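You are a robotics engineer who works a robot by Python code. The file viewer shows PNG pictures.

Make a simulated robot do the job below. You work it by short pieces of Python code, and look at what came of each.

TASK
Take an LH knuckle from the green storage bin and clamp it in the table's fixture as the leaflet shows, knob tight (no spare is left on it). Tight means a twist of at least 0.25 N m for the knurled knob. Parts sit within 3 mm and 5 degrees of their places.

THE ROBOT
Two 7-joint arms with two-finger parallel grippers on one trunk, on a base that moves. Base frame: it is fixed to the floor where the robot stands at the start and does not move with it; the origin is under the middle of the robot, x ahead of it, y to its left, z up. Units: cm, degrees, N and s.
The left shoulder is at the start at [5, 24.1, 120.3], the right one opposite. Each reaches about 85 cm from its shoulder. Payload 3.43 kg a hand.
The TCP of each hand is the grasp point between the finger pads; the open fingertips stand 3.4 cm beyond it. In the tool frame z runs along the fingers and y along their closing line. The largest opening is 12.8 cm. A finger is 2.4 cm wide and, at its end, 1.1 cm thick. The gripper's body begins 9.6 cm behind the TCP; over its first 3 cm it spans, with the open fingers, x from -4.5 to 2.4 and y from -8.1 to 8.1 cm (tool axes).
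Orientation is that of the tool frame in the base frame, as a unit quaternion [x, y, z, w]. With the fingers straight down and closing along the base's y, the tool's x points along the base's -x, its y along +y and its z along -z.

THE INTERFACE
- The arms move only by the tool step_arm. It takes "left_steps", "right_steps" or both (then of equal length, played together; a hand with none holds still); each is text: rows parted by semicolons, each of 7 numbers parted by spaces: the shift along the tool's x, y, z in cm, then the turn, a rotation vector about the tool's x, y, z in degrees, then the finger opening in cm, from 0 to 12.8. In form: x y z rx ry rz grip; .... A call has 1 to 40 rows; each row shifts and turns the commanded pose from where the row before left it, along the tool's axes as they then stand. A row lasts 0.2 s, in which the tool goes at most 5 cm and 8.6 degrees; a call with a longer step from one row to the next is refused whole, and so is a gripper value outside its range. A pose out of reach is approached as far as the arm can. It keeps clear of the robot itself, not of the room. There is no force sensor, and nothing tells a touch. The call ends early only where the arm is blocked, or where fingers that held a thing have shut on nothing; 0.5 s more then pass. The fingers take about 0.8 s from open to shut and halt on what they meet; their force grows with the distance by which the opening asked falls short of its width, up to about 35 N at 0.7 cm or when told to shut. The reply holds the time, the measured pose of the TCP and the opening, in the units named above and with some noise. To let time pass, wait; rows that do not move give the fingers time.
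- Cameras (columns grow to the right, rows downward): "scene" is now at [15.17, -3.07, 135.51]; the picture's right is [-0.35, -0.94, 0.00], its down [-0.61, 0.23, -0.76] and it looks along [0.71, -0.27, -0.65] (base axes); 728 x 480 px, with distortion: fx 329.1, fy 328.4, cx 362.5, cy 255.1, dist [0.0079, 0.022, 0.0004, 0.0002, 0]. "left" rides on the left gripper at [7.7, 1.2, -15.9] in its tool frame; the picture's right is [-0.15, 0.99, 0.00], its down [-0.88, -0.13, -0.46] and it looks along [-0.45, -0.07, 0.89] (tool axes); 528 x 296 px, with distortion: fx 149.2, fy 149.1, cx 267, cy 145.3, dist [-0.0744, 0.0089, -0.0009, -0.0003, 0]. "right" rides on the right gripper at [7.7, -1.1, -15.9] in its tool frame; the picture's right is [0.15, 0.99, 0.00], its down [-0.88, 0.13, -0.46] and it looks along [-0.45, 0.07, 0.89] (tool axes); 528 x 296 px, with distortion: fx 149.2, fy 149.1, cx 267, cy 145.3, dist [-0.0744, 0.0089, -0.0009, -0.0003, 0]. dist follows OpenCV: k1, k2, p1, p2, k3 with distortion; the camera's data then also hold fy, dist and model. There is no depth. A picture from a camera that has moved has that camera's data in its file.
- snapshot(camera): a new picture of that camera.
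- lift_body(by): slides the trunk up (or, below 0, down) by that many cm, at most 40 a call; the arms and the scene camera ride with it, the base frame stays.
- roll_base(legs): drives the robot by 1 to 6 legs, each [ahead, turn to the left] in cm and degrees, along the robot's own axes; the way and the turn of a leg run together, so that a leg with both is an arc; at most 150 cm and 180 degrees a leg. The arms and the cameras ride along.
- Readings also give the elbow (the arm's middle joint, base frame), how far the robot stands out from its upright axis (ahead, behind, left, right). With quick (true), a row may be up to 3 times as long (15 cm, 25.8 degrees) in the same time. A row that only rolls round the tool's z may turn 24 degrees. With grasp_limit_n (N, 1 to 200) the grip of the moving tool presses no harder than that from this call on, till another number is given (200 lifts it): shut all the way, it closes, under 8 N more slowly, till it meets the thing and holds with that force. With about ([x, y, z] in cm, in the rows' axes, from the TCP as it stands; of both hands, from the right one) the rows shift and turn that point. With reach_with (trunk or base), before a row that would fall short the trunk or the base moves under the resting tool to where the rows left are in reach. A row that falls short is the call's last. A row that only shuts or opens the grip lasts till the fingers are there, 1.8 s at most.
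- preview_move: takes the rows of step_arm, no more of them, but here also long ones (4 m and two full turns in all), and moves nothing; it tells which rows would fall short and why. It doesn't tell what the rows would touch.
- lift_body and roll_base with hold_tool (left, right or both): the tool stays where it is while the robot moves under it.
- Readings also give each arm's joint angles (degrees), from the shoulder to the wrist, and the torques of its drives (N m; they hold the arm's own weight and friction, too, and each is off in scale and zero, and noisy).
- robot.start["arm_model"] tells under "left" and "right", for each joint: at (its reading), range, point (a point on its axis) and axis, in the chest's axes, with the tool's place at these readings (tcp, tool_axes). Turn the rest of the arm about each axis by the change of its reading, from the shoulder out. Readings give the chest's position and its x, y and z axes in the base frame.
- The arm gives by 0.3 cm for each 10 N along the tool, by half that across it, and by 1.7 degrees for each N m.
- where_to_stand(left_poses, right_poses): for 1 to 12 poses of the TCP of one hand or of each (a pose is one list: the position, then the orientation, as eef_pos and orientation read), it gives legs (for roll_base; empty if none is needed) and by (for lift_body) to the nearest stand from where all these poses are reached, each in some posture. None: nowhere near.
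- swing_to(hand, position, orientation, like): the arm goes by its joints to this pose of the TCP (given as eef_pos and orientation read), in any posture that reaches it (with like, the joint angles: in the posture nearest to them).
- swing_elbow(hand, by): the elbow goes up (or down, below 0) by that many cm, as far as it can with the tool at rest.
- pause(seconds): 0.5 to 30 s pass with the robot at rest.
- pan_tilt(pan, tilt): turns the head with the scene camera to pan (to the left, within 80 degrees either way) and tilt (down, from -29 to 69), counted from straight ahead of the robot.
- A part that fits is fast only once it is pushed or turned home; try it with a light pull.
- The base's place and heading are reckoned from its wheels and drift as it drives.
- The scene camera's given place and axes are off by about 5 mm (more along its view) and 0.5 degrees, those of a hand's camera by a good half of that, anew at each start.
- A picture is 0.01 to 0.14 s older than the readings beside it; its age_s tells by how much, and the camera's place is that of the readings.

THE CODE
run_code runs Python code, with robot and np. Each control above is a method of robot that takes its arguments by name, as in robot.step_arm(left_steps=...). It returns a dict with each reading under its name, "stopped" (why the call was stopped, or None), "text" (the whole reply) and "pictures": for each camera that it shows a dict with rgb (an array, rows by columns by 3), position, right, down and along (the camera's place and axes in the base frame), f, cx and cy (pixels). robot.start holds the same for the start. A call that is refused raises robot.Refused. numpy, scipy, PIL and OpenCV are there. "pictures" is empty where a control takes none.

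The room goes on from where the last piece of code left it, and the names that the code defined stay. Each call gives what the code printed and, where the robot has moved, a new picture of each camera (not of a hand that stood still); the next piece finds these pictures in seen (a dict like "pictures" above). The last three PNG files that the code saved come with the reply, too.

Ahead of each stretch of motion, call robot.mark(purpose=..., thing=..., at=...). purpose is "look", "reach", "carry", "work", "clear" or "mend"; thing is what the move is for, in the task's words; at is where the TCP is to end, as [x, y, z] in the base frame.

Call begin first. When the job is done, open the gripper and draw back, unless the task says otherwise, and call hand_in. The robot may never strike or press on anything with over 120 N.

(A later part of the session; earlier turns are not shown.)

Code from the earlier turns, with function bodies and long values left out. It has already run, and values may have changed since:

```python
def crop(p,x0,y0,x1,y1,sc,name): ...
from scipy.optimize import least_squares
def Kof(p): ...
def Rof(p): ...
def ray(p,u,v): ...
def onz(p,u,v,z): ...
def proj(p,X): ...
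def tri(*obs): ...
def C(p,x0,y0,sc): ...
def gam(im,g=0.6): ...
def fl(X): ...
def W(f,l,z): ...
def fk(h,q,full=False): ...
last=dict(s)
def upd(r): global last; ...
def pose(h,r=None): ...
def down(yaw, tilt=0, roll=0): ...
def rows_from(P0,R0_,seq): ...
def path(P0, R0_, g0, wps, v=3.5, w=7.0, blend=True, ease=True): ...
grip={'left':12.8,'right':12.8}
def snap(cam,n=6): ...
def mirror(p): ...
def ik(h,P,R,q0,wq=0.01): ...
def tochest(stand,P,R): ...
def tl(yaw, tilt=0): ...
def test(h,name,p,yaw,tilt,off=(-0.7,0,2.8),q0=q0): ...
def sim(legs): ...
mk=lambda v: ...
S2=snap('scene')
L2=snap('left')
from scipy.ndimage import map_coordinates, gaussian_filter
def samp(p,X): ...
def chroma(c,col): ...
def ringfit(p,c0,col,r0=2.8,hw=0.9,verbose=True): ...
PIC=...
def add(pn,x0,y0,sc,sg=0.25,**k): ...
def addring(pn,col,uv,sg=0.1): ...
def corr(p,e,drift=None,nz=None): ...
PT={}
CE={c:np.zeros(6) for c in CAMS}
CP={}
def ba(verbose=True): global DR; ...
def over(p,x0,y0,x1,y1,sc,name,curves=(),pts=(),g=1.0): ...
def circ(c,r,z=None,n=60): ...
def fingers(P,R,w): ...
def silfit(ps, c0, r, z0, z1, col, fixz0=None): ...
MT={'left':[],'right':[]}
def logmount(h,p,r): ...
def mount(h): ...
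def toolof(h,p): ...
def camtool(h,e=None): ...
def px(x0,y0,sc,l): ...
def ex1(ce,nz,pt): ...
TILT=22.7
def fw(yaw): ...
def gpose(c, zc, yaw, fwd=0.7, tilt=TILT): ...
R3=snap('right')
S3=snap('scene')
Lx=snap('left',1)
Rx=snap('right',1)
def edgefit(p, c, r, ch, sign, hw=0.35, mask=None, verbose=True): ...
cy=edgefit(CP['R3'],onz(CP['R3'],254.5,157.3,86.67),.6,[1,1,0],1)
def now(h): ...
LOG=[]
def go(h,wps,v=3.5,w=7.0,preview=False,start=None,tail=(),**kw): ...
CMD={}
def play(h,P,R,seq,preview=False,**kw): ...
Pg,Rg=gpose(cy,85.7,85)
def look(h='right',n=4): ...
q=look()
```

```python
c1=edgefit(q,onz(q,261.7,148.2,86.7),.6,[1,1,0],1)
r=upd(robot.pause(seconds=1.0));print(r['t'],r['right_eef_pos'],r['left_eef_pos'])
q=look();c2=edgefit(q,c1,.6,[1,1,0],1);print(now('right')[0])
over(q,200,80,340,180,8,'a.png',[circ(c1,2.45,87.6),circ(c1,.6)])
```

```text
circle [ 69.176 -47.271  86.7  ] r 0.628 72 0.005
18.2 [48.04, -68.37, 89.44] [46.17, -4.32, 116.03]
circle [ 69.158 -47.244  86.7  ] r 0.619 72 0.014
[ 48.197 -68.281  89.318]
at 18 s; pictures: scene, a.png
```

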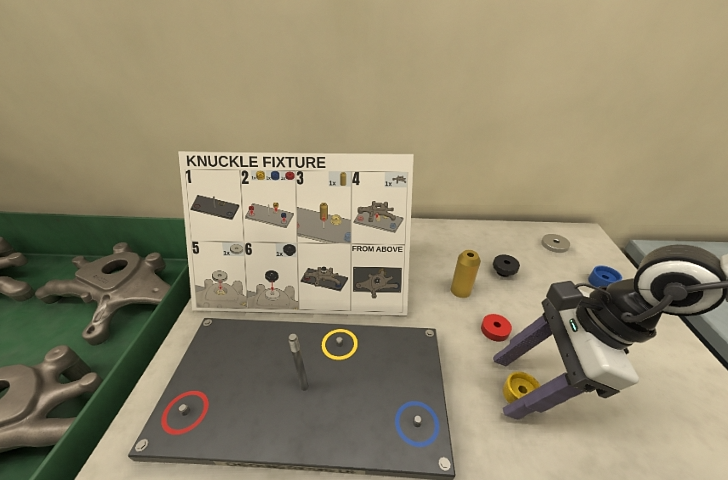

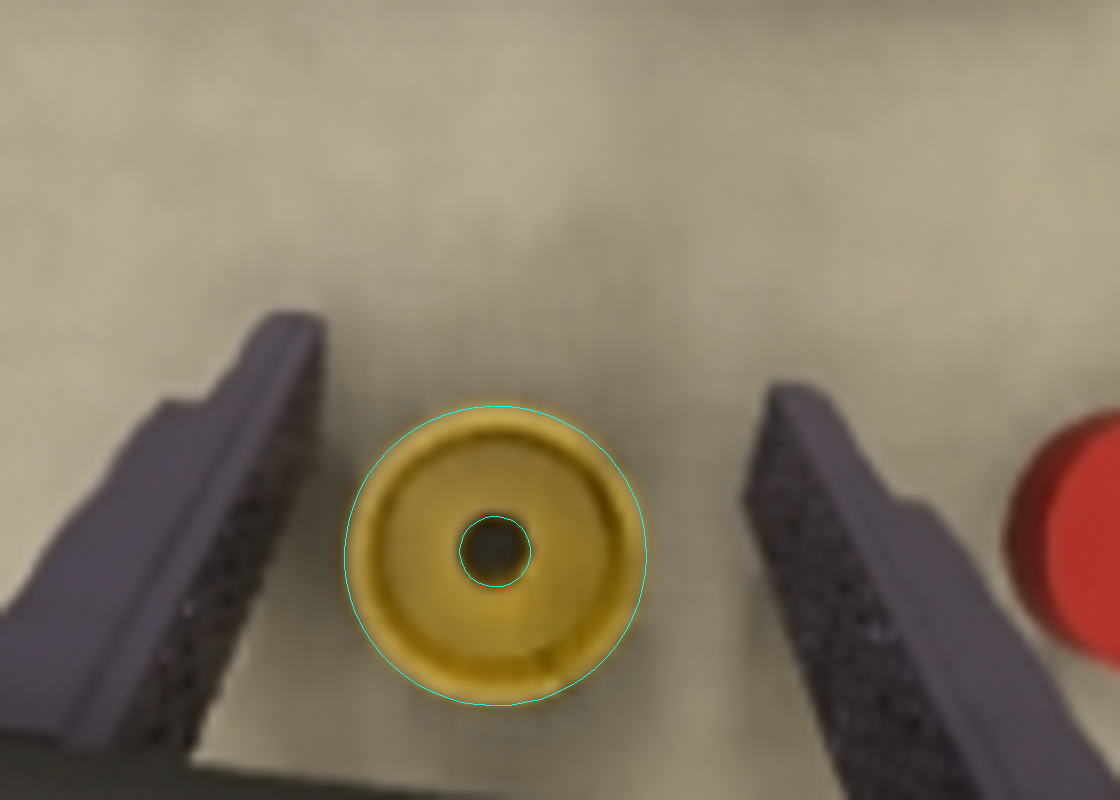

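```python
cy=c2
Pg,Rg=gpose(cy,85.7,85)
robot.mark(purpose='reach',thing='yellow support',at=Pg.round(1).tolist())
r=go('right',[(Pg,Rg,6.8)],v=1.0,tail=[0.0])
q=look();c=edgefit(q,cy,.6,[1,1,0],1);edgefit(q,[*cy[:2],87.6],2.45,[.5,.5,-1],-1)
P,R=now('right');hold=R.inv().apply(c-P);print('in tool',hold)
over(q,200,80,340,180,8,'a.png',[circ(c,2.45,87.6),circ(c,.6)])
```

```text
right 4 rows; t 20.1 at [ 69.091 -48.032  89.383] err [-0.006 -0.09   0.083] read err [ 0.092 -0.076  0.01 ] rot err [ 0.005 -0.146  0.032] w 4.73 
  q [10.3, 110.5, -45.0, 129.3, -74.0, 33.2, -46.2] tq [3.59, 10.33, 4.56, 0.53, 0.17, -0.42, 0.09] chest [15.56, -35.79, 120.42]
circle [ 69.216 -47.434  86.7  ] r 0.616 72 0.012
circle [ 69.219 -47.411  87.6  ] r 2.439 72 0.011
in tool [-0.477  0.066  2.709]
at 20 s; pictures: scene, right, a.png
```

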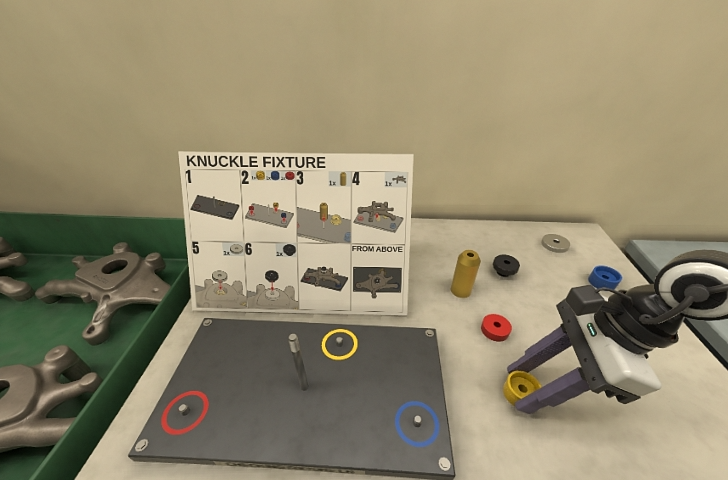

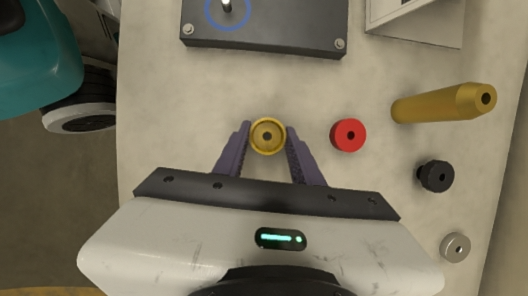

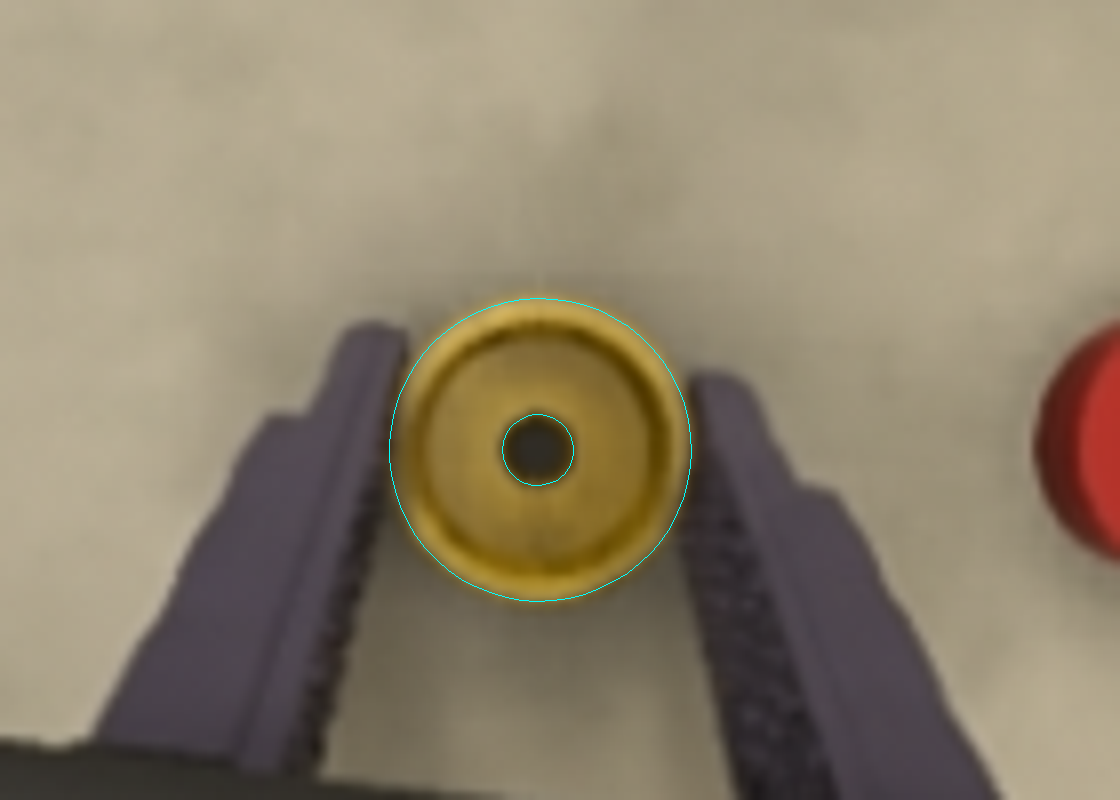

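```python
def at(c,z,R,hold): return np.array([c[0],c[1],z])-R.apply(hold)
P0,_=now('right')
Ph=at(PT['yring'],90.4,Rg,hold)
robot.mark(purpose='carry',thing='yellow support',at=(Ph-[0,0,1.85]).round(1).tolist())
wps=[(P0+[0,0,5.5],Rg,0),(Ph+[0,0,2],Rg,0),(Ph,Rg,0)]
r=go('right',wps,v=3,preview=True)
if 'every row' in r['text']:
    go('right',wps,v=3)
    R4=snap('right');q=corr(R4,CE['right']);P,R=now('right');c=P+R.apply(hold);print(fl(c))
    edgefit(q,c+[0,0,.9],2.45,[.5,.5,-1],-1)
    over(q,220,95,320,175,10,'a.png',[circ(c+[0,0,.9],2.45),circ(PT['yring'],3.1),circ(c,.6)])
    S4=look('scene');over(S4,290,280,410,380,9,'b.png',[circ(c+[0,0,.9],2.45),circ(c-[0,0,1.7],2.45),circ(PT['yring'],3.1)])
```

```text
14 every row is in reach
right 14 rows; t 23.4 at [ 75.417 -19.078  93.101] err [-0.223  0.052  0.018] read err [-0.263 -0.082 -0.043] rot err [-0.003 -0.05   0.023] w 4.73 
  q [-61.6, 146.7, 42.3, 108.8, -73.3, 31.9, -1.8] tq [14.09, 1.36, 5.98, -1.28, 0.11, -0.71, -0.03] chest [15.52, -35.77, 120.42]
[ 75.537 -18.48   90.418]
circle [ 75.391 -18.364  91.318] r 2.539 72 0.03
at 23 s; pictures: scene, right, a.png, b.png
```

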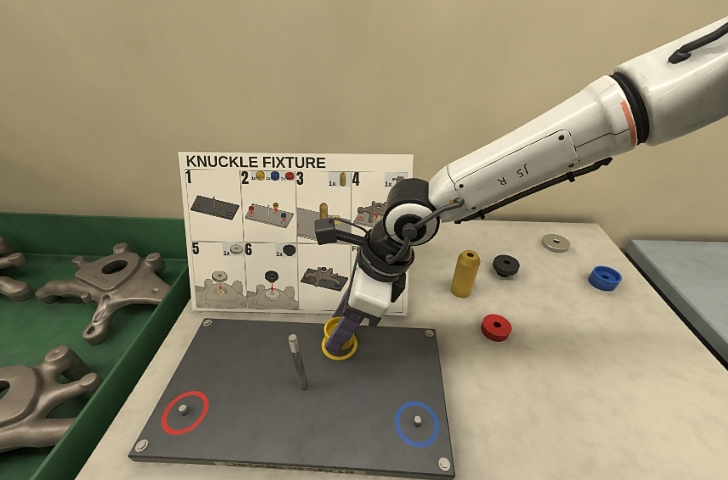

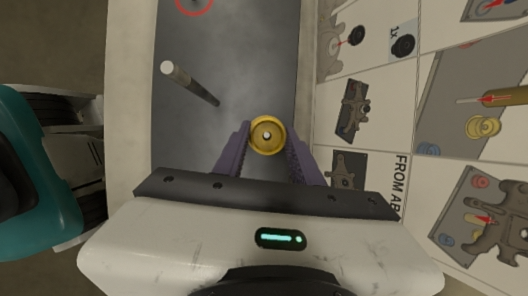

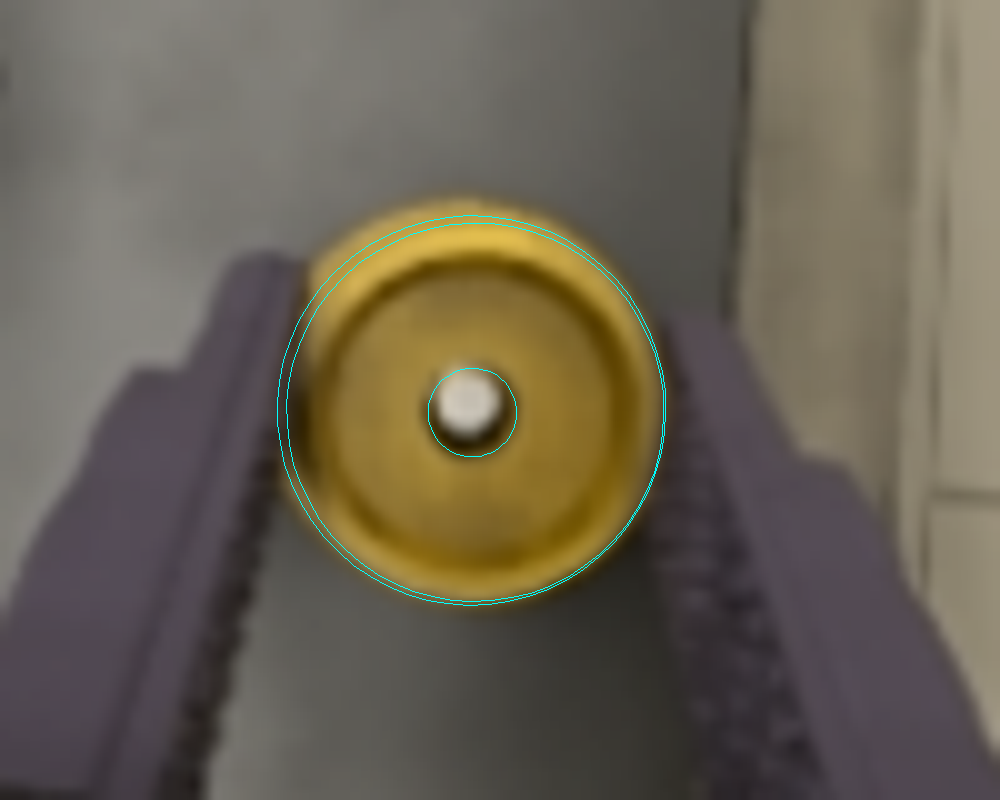

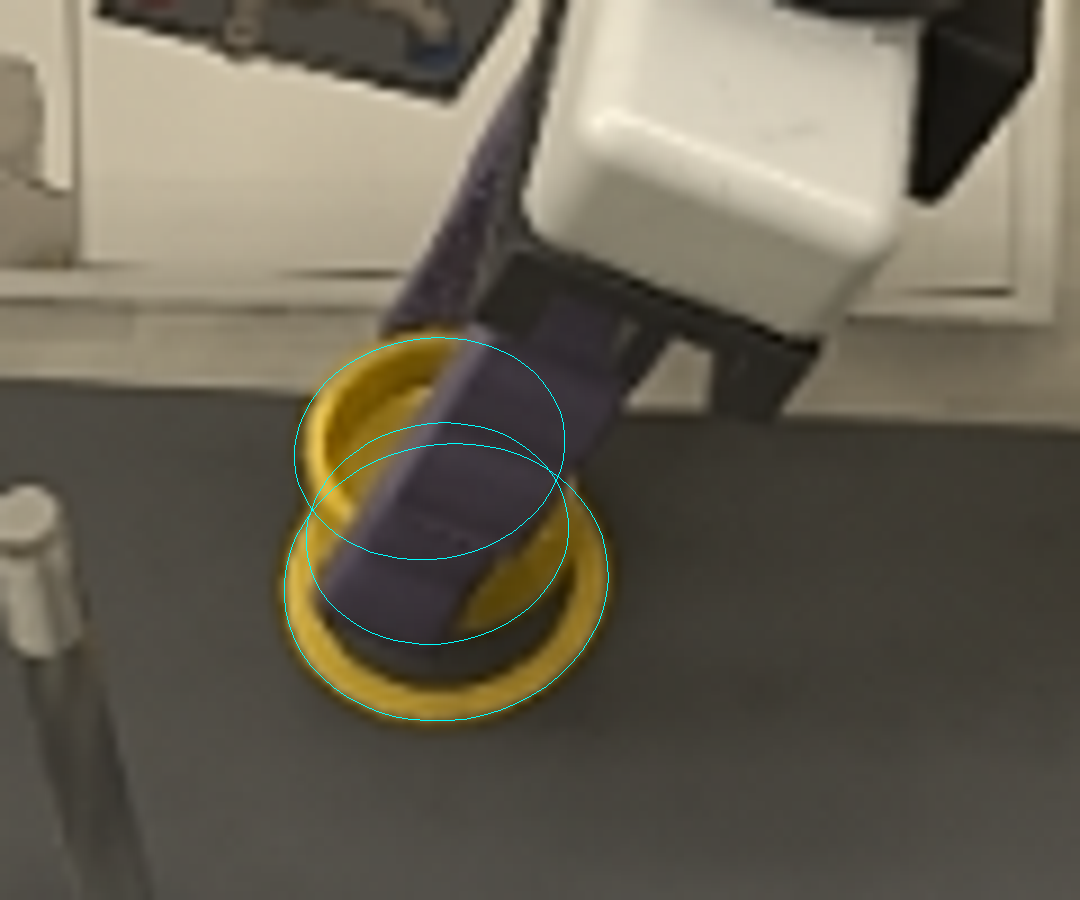

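```python
def blob(p,uv,rad=4,thr=.5,ch=(0,0,1)):
    im=np.asarray(p['rgb']).astype(float)@np.array(ch,float);yy,xx=np.mgrid[:im.shape[0],:im.shape[1]];u,v=uv
    for i in range(4):
        m=(xx-u)**2+(yy-v)**2<=rad**2;a=im[m];w=np.clip(a-(a.min()+thr*(a.max()-a.min())),0,None);u,v=(xx[m]*w).sum()/w.sum(),(yy[m]*w).sum()/w.sum()
    return np.array([u,v])
uv=blob(q,(266,134.6));pin=onz(q,*uv,88.05);d=pin-c;d[2]=0;print(uv,fl(pin),fl(d))
assert np.linalg.norm(d)<.3
Pd=P+d+[0,0,(86.89+1.7)-c[2]-0.08]
robot.mark(purpose='carry',thing='yellow support',at=Pd.round(1).tolist())
play('right',P,R,[(P+d+[0,0,-.3],R,0),(P+d+[0,0,-.8],R,0),(P+d+[0,0,-1.4],R,0),(Pd,R,0)])
q=look();P,R=now('right');c=P+R.apply(hold);print(fl(c))
over(q,220,95,320,175,10,'a.png',[circ(c+[0,0,.9],2.45),circ(c,.6)])
S4=look('scene');over(S4,290,280,410,380,9,'b.png',[circ(PT['yring'],2.45,89.5),circ(PT['yring'],3.1)])
```

```text
[266.107 134.579] [ 75.571 -18.345  88.05 ] [0.034 0.135 0.   ]
right 4 rows; t 24.6 at [ 75.578 -18.998  91.368] err [ 0.128 -0.055  0.175] read err [ 0.109 -0.101  0.167] rot err [ 0.212 -0.049  0.062] w 4.73 
  q [-64.5, 147.0, 42.4, 107.9, -76.4, 30.6, -0.2] tq [12.63, 1.02, 4.25, -1.31, -0.09, 0.04, 0.1] chest [15.51, -35.85, 120.37]
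[ 75.7   -18.391  88.688]
at 25 s; pictures: scene, right, a.png, b.png
```

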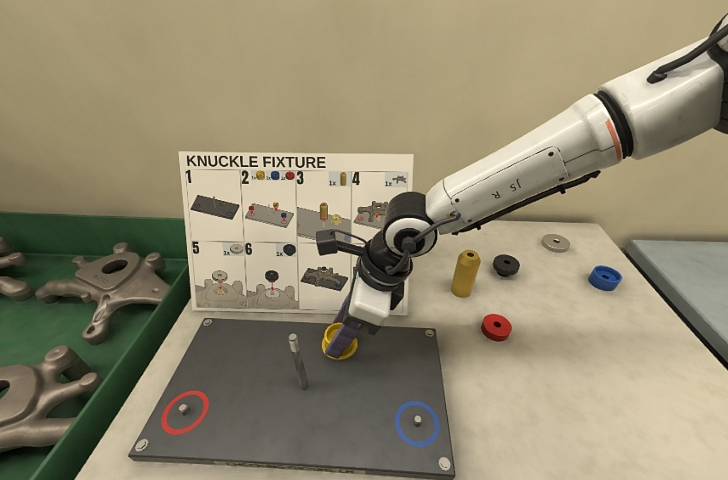

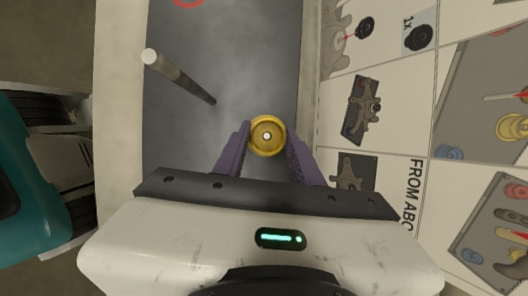

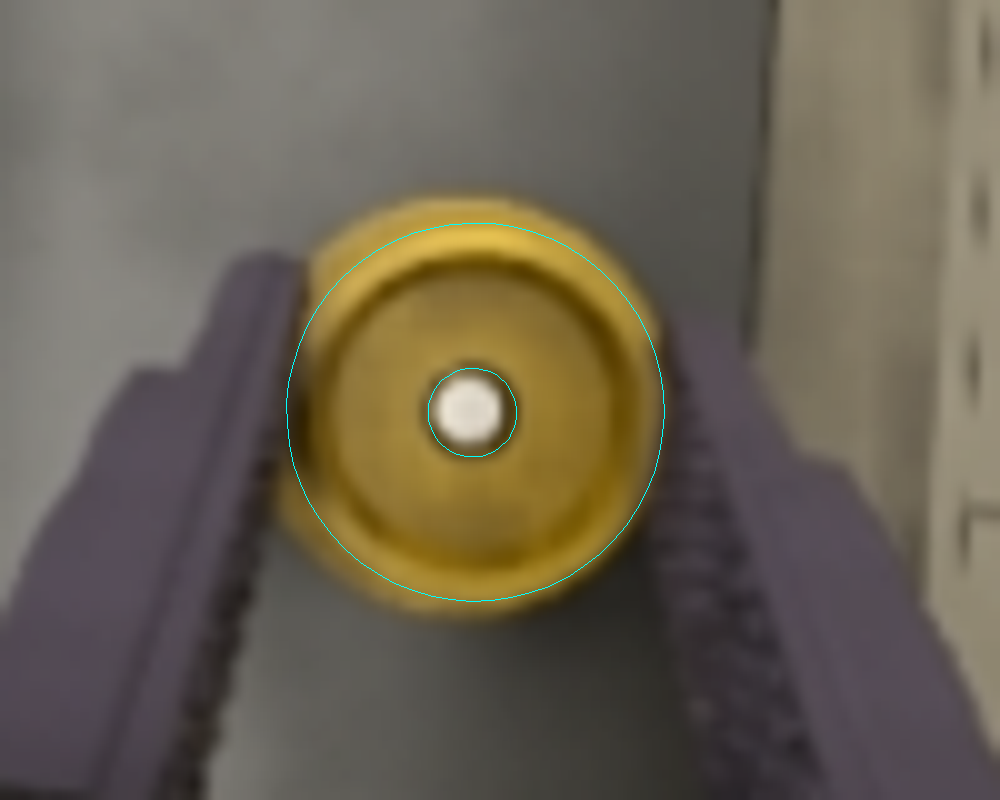

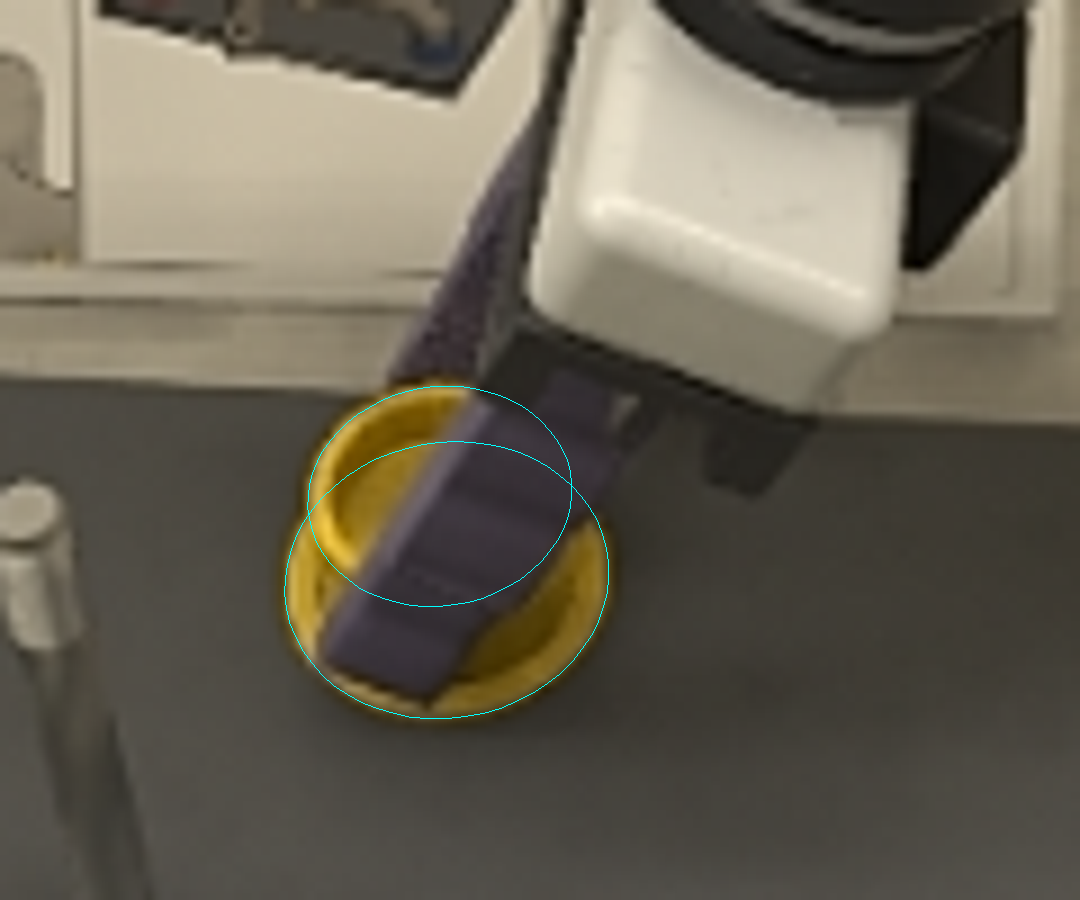

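```python
P,R=now('right')
Pg,Rg=gpose(PT['bh'],85.7,5)
def chain(P,R,g,parts):
    seq=[]
    for t in parts:
        Pl,Rl,gl=seq[-1] if seq else (P,R,g)
        if np.isscalar(t): seq.append((Pl,Rl,t))
        else: seq+=path(Pl,Rl,gl,t[0],*t[1:])
    return seq
up=P+[0,0,5]
wps=[(W(78,-40,101),tl(55,TILT),7.5),(Pg+[0,0,8],Rg,7.5),(Pg+[0,0,4],Rg,7.5)]
r=play('right',P,R,chain(P,R,0,[7.0,([(up,R,7.5)]+wps,)]),True)
if 'every row' in r['text']:
    robot.mark(purpose='clear',thing='yellow support',at=up.round(1).tolist())
    play('right',P,R,chain(P,R,0,[7.0,([(up,R,7.5)],3.5,7,True,False)]))
    robot.mark(purpose='reach',thing='blue support',at=Pg.round(1).tolist())
    go('right',wps)
    R5=snap('right');q=corr(R5,CE['right'])
    over(q,140,30,400,200,5.5,'a.png',[circ(PT['bh'],2.45,87.6),circ(PT['bh'],.6),circ(PT['wh'],3),circ(PT['kh'],.6)])
    S5=snap('scene');over(corr(S5,CE['scene']),290,280,410,380,9,'b.png',[circ(PT['yring'],2.45,89.5),circ(PT['yring'],3.1)])
```

```text
22 every row is in reach
right 3 rows; t 26.4 at [ 75.649 -19.039  96.111] err [ 0.071 -0.041 -0.258] read err [-0.028 -0.189 -0.308] rot err [-0.062 -0.059  0.054] w 7.55 
  q [-59.7, 143.9, 46.1, 109.6, -71.6, 37.2, -3.0] tq [12.97, 1.12, 5.94, -1.57, 0.07, -0.5, 0.0] chest [15.52, -35.88, 120.38]
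right 19 rows; t 31.0 at [ 94.242 -72.087  93.457] err [0.057 0.037 0.157] read err [0.067 0.016 0.16 ] rot err [-0.193  0.17  -0.094] w 7.55 
  q [-12.0, 85.1, 8.8, 76.2, -95.8, 63.2, 4.6] tq [5.93, 14.6, 7.16, 0.08, 0.06, -0.39, 0.01] chest [15.53, -35.87, 120.39]
at 31 s; pictures: scene, right, a.png, b.png
```

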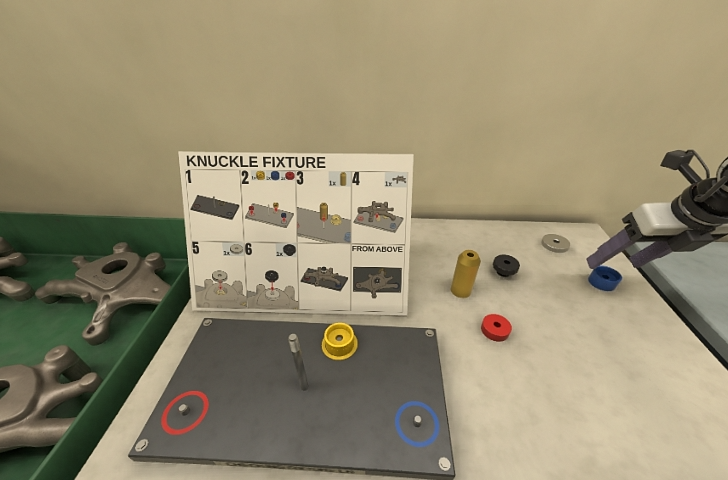

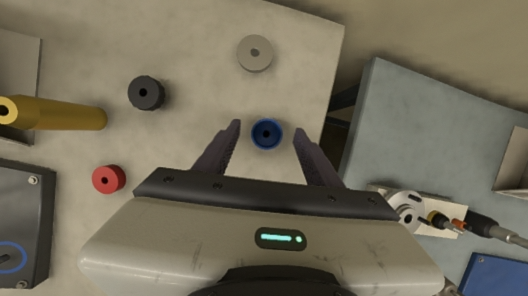

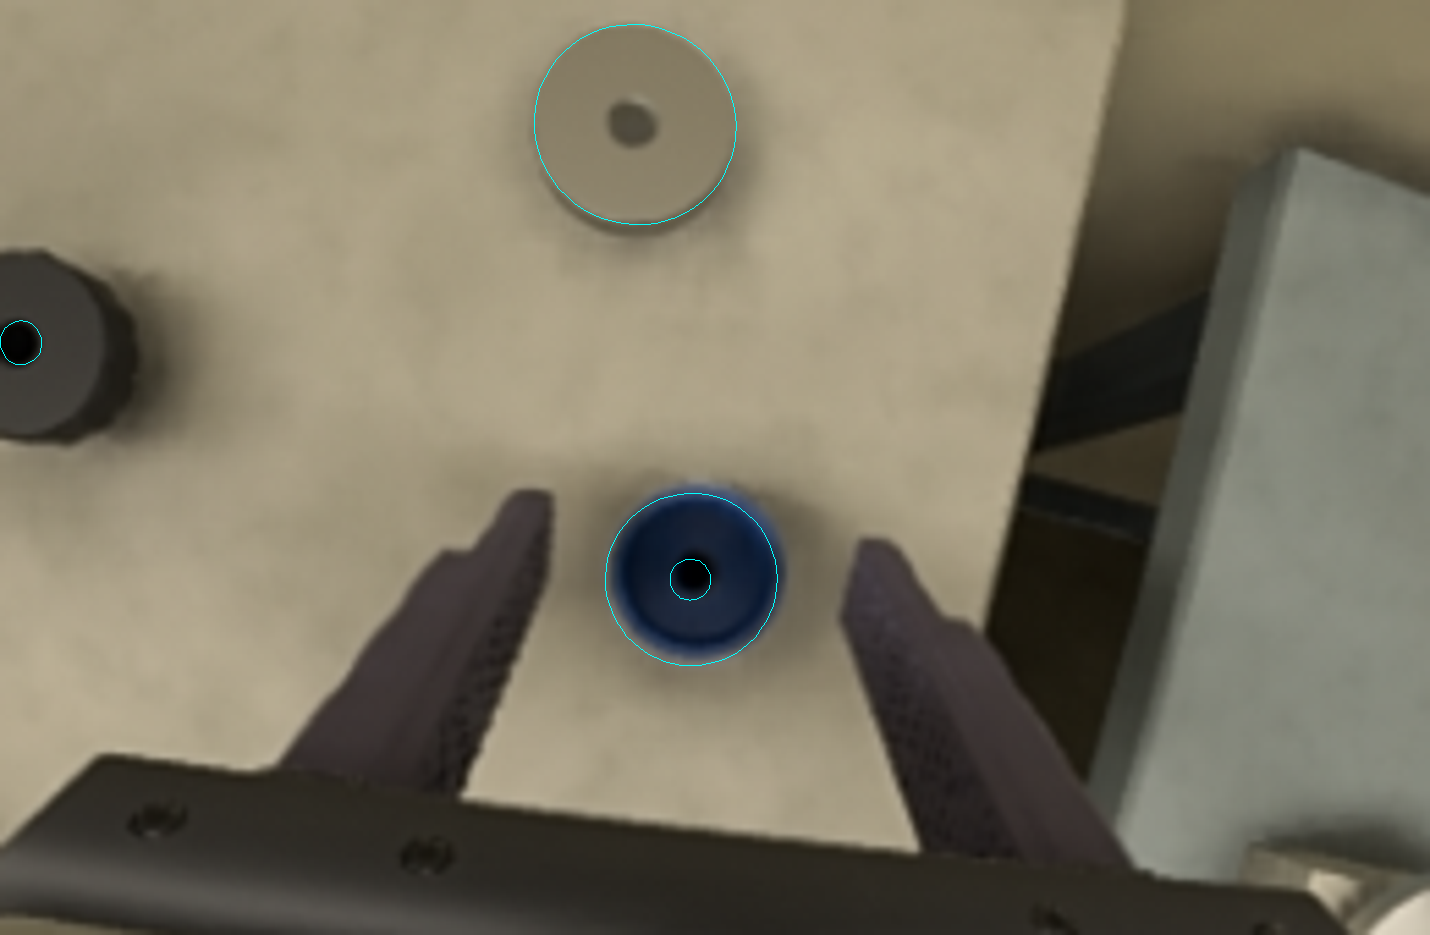

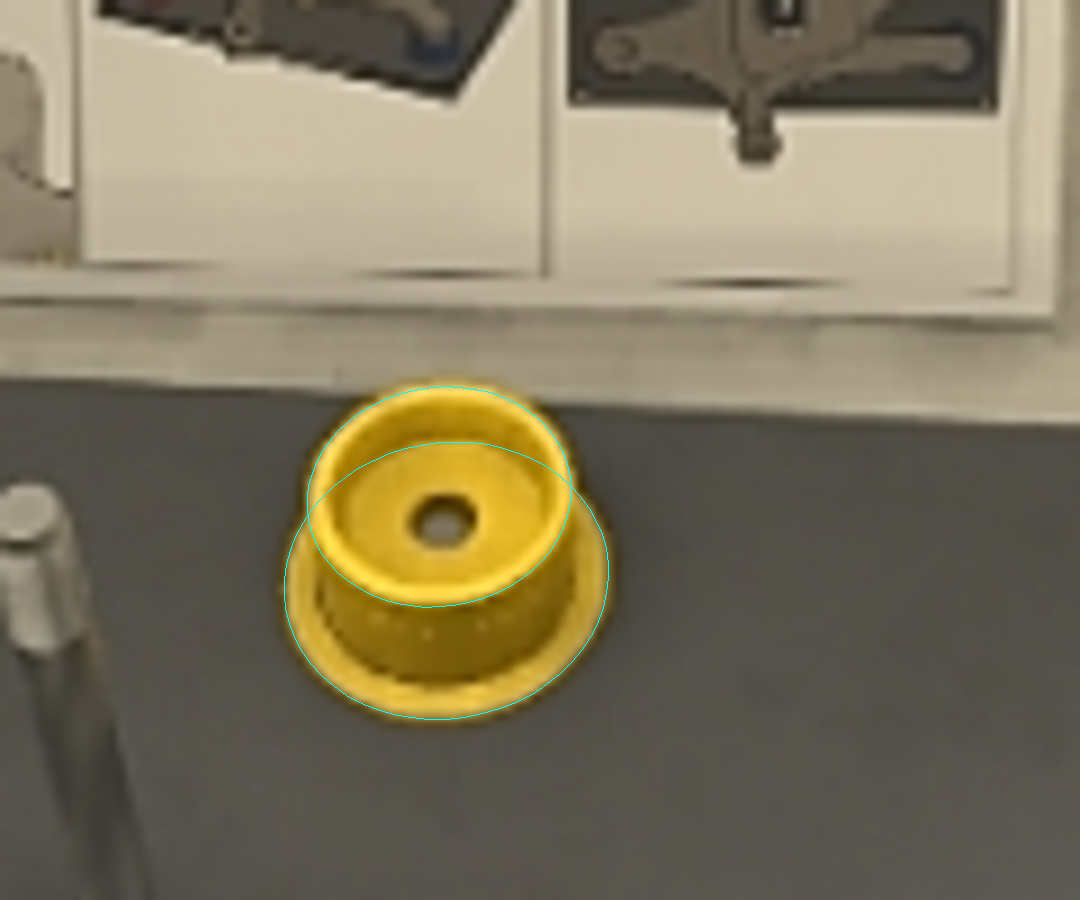

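```python
cb=edgefit(q,[*PT['bh'][:2],87.6],2.45,[-1,0,.8],-1);edgefit(q,PT['bh'],.6,[0,.3,1],1)
Pg,Rg=gpose(cb,85.7,5)
go('right',[(Pg,Rg,6.8)],v=1.5)
q=look();c=edgefit(q,cb,2.45,[-1,0,.8],-1)
if np.linalg.norm(c-cb)<.25:
    go('right',[],tail=[0.0])
    q=look();c=edgefit(q,[*cb[:2],86.7],.6,[0,.3,1],1);edgefit(q,cb,2.45,[-1,0,.8],-1)
    P,R=now('right');hold=R.inv().apply(c-P);print('in tool',hold)
over(q,200,80,340,180,8,'a.png',[circ(c,2.45,87.6),circ(c,.6)],g=.7)
P0,R0_=now('right');Rp=tl(125,TILT);Ph=at(PT['bring'],90.4,Rp,hold)
wps=[(P0+[0,0,6],Rg,0),(W(72,-52,96),tl(75,TILT),0),(Ph+[0,0,2],Rp,0),(Ph,Rp,0)]
r=go('right',wps,v=3.5,preview=True)
```

```text
circle [ 95.122 -72.191  87.6  ] r 2.474 72 0.011
circle [ 95.12  -72.128  86.768] r 0.559 72 0.017
right 4 rows; t 32.2 at [ 94.52  -72.141  89.158] err [ 0.095  0.111 -0.142] read err [-0.21   0.129  0.01 ] rot err [-0.214  0.195 -0.193] w 6.91 
  q [-0.7, 80.3, -3.7, 73.5, -99.5, 60.7, 3.3] tq [6.25, 15.67, 6.9, 1.22, 0.01, -0.5, 0.04] chest [15.53, -35.87, 120.33]
circle [ 95.228 -72.127  87.6  ] r 2.453 72 0.007
right 1 rows; t 33.6 at [ 94.441 -72.093  89.201] err [-0.079  0.048  0.043] read err [-0.298 -0.001  0.172] rot err [0.392 0.041 0.15 ] w 4.94 
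  q [-0.7, 80.3, -3.5, 73.2, -99.0, 60.7, 2.9] tq [6.86, 15.02, 6.82, 0.76, -0.02, -0.48, 0.03] chest [15.53, -35.87, 120.33]
circle [ 95.159 -72.003  86.7  ] r 0.553 72 0.014
circle [ 95.134 -72.082  87.6  ] r 2.449 61 0.01
in tool [-0.288 -0.019  2.587]
21 every row is in reach
at 34 s; pictures: scene, right, a.png
```

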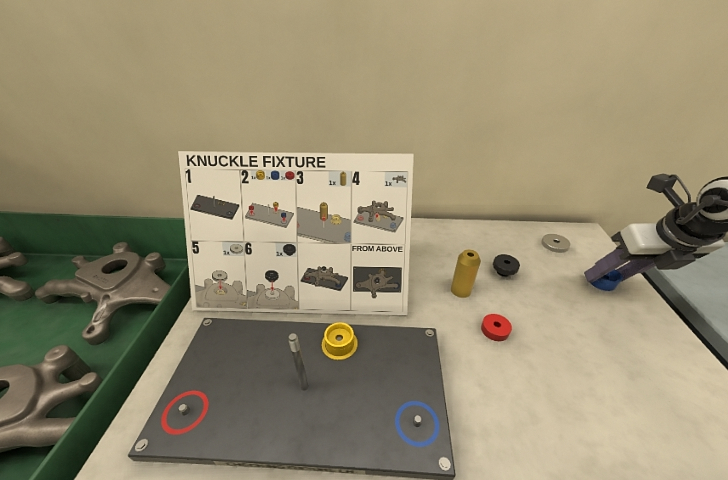

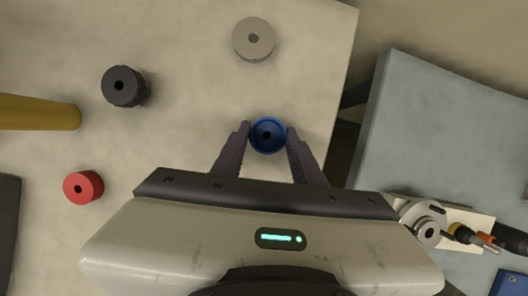

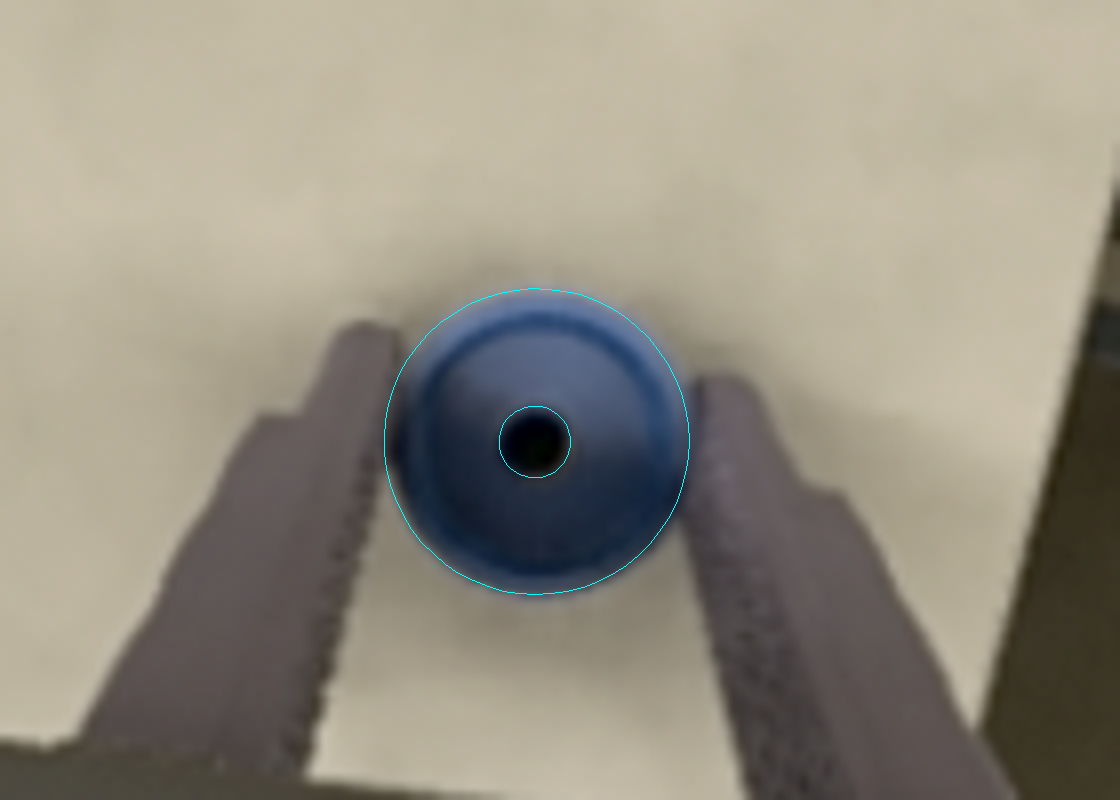

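```python
c=W(95.14,-72.07,86.7);hold=R0_.inv().apply(c-P0);print(hold)
Ph=at(PT['bring'],90.45,Rp,hold)
wps=[(P0+[0,0,6],Rg,0),(W(72,-52,96),tl(75,TILT),0),(Ph+[0,0,2],Rp,0),(Ph,Rp,0)]
robot.mark(purpose='carry',thing='blue support',at=(Ph-[0,0,1.85]).round(1).tolist())
go('right',wps,v=3.5)
R6=snap('right');q=corr(R6,CE['right']);P,R=now('right');c=P+R.apply(hold);print(fl(c))
over(q,220,95,320,175,10,'a.png',[circ(c+[0,0,.9],2.45),circ(c,.6)],g=.8)
S4=look('scene');over(S4,360,370,480,470,9,'b.png',[circ(c+[0,0,.9],2.45),circ(c-[0,0,1.7],2.45),circ(PT['bring'],3.1)],g=.8)
uv=blob(q,(266.5,135));pin=onz(q,*uv,88.05);d=pin-c;d[2]=0;print(uv,fl(pin),fl(d))
```

```text
[-0.311  0.046  2.577]
right 21 rows; t 38.4 at [ 63.237 -31.641  92.858] err [-0.398 -0.191 -0.09 ] read err [-0.263 -0.105 -0.218] rot err [-0.054  0.121 -0.1  ] w 4.94 
  q [-49.5, 126.6, 29.0, 131.3, -67.3, 39.0, -51.2] tq [9.6, 3.74, 5.1, 0.14, 0.18, -0.45, 0.06] chest [15.53, -35.88, 120.36]
[ 62.864 -31.036  90.36 ]
[267.895 134.02 ] [ 63.    -30.751  88.05 ] [0.136 0.285 0.   ]
at 38 s; pictures: scene, right, a.png, b.png
```

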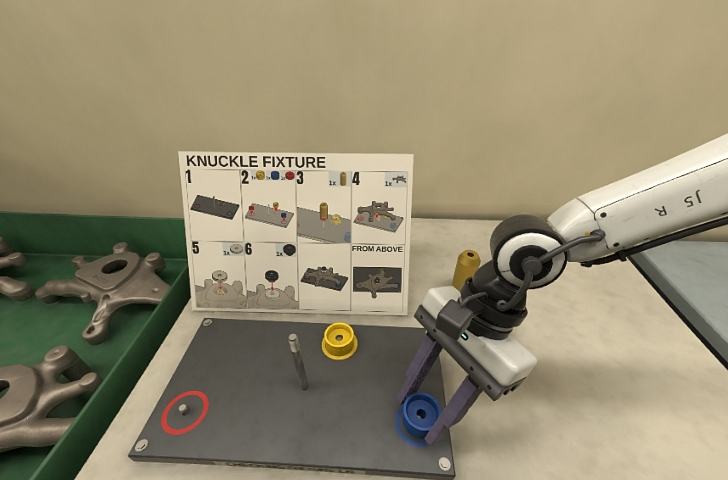

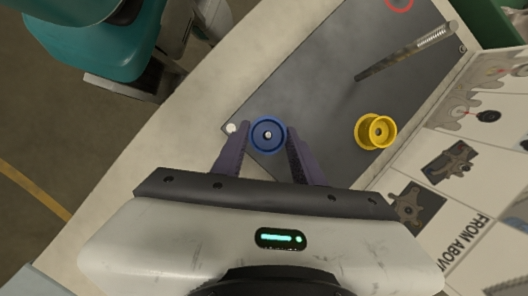

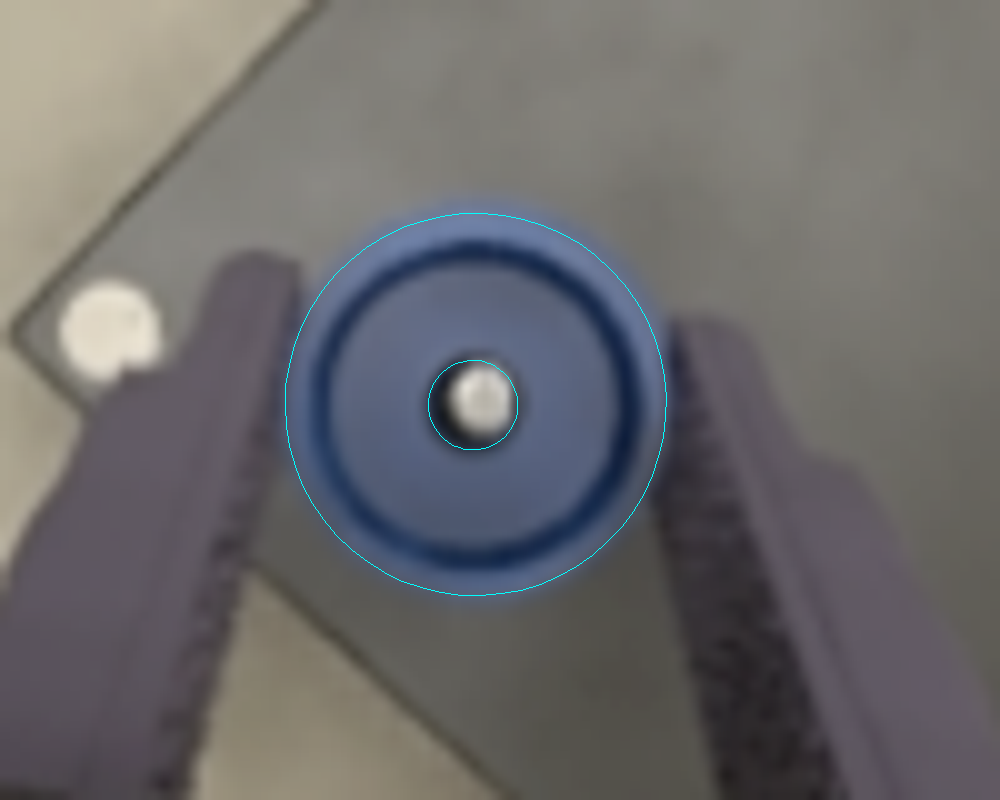

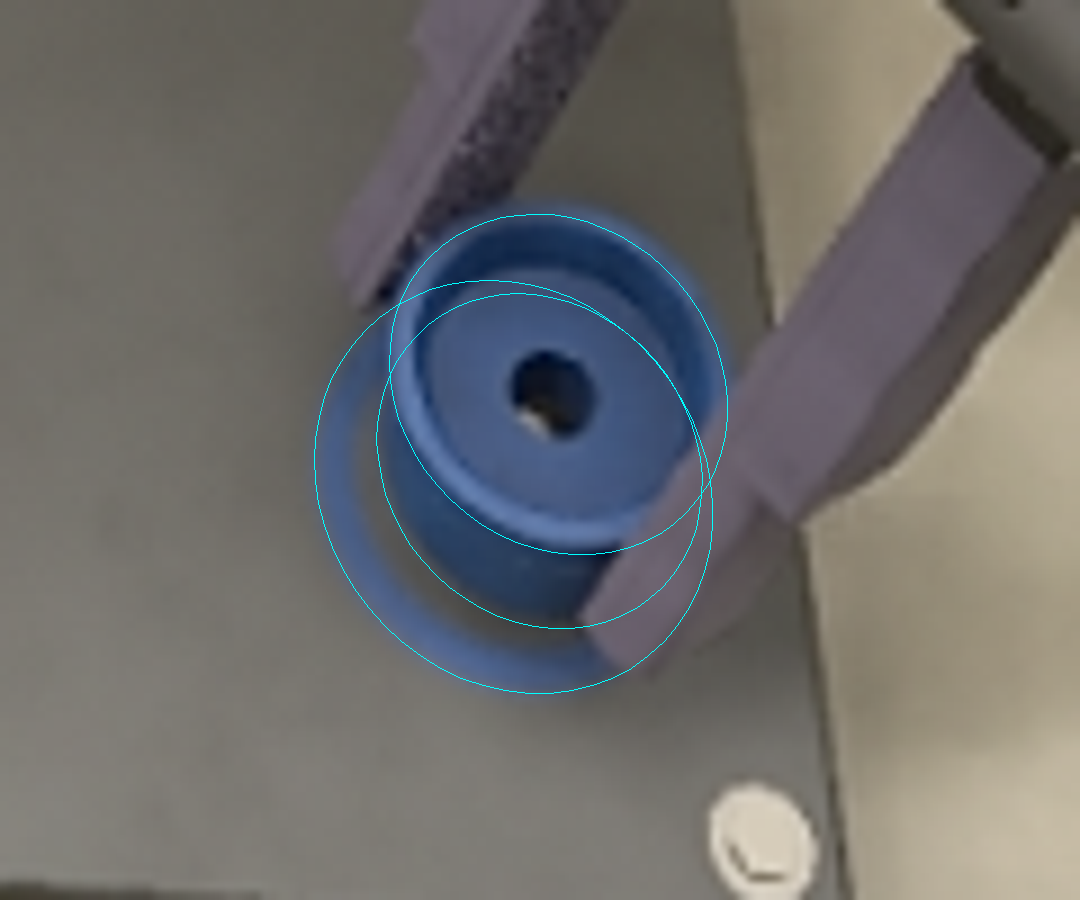

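```python
CH={'left':[],'right':[]}
def T4(P,R): T=np.eye(4);T[:3,:3]=R.as_matrix();T[:3,3]=P;return T
_play=play
def play(h,P,R,seq,preview=False,**kw):
    r=_play(h,P,R,seq,preview,**kw)
    if not preview: CH[h].append((np.linalg.inv(T4(P,R))@T4(*seq[-1][:2]),T4(*LOG[-1][2:]),T4(*pose(h))))
    return r
d=W(.19,.30,0)
Pd=P+d+[0,0,88.57-c[2]]
play('right',P,R,[(P+d+[0,0,-.2],R,0),(P+d+[0,0,-.6],R,0),(P+d+[0,0,-1.2],R,0),(Pd,R,0)])
q=look();P,R=now('right');c=P+R.apply(hold);print(fl(c))
over(q,220,95,320,175,10,'a.png',[circ(c+[0,0,.9],2.45),circ(c,.6)],g=.8)
S4=look('scene');over(S4,360,370,480,470,9,'b.png',[circ(PT['bring'],2.45,89.5),circ(PT['bring'],3.1)],g=.8)
```

```text
right 4 rows; t 39.6 at [ 63.362 -31.333  91.178] err [-0.065  0.009  0.11 ] read err [0.053 0.032 0.193] rot err [-0.098  0.002  0.004] w 4.94 
  q [-53.0, 128.4, 29.0, 129.5, -68.4, 36.4, -51.4] tq [8.26, 3.78, 3.96, -2.52, -0.61, -0.4, -0.06] chest [15.34, -35.79, 120.33]
[ 62.989 -30.732  88.679]
at 40 s; pictures: scene, right, a.png, b.png
```

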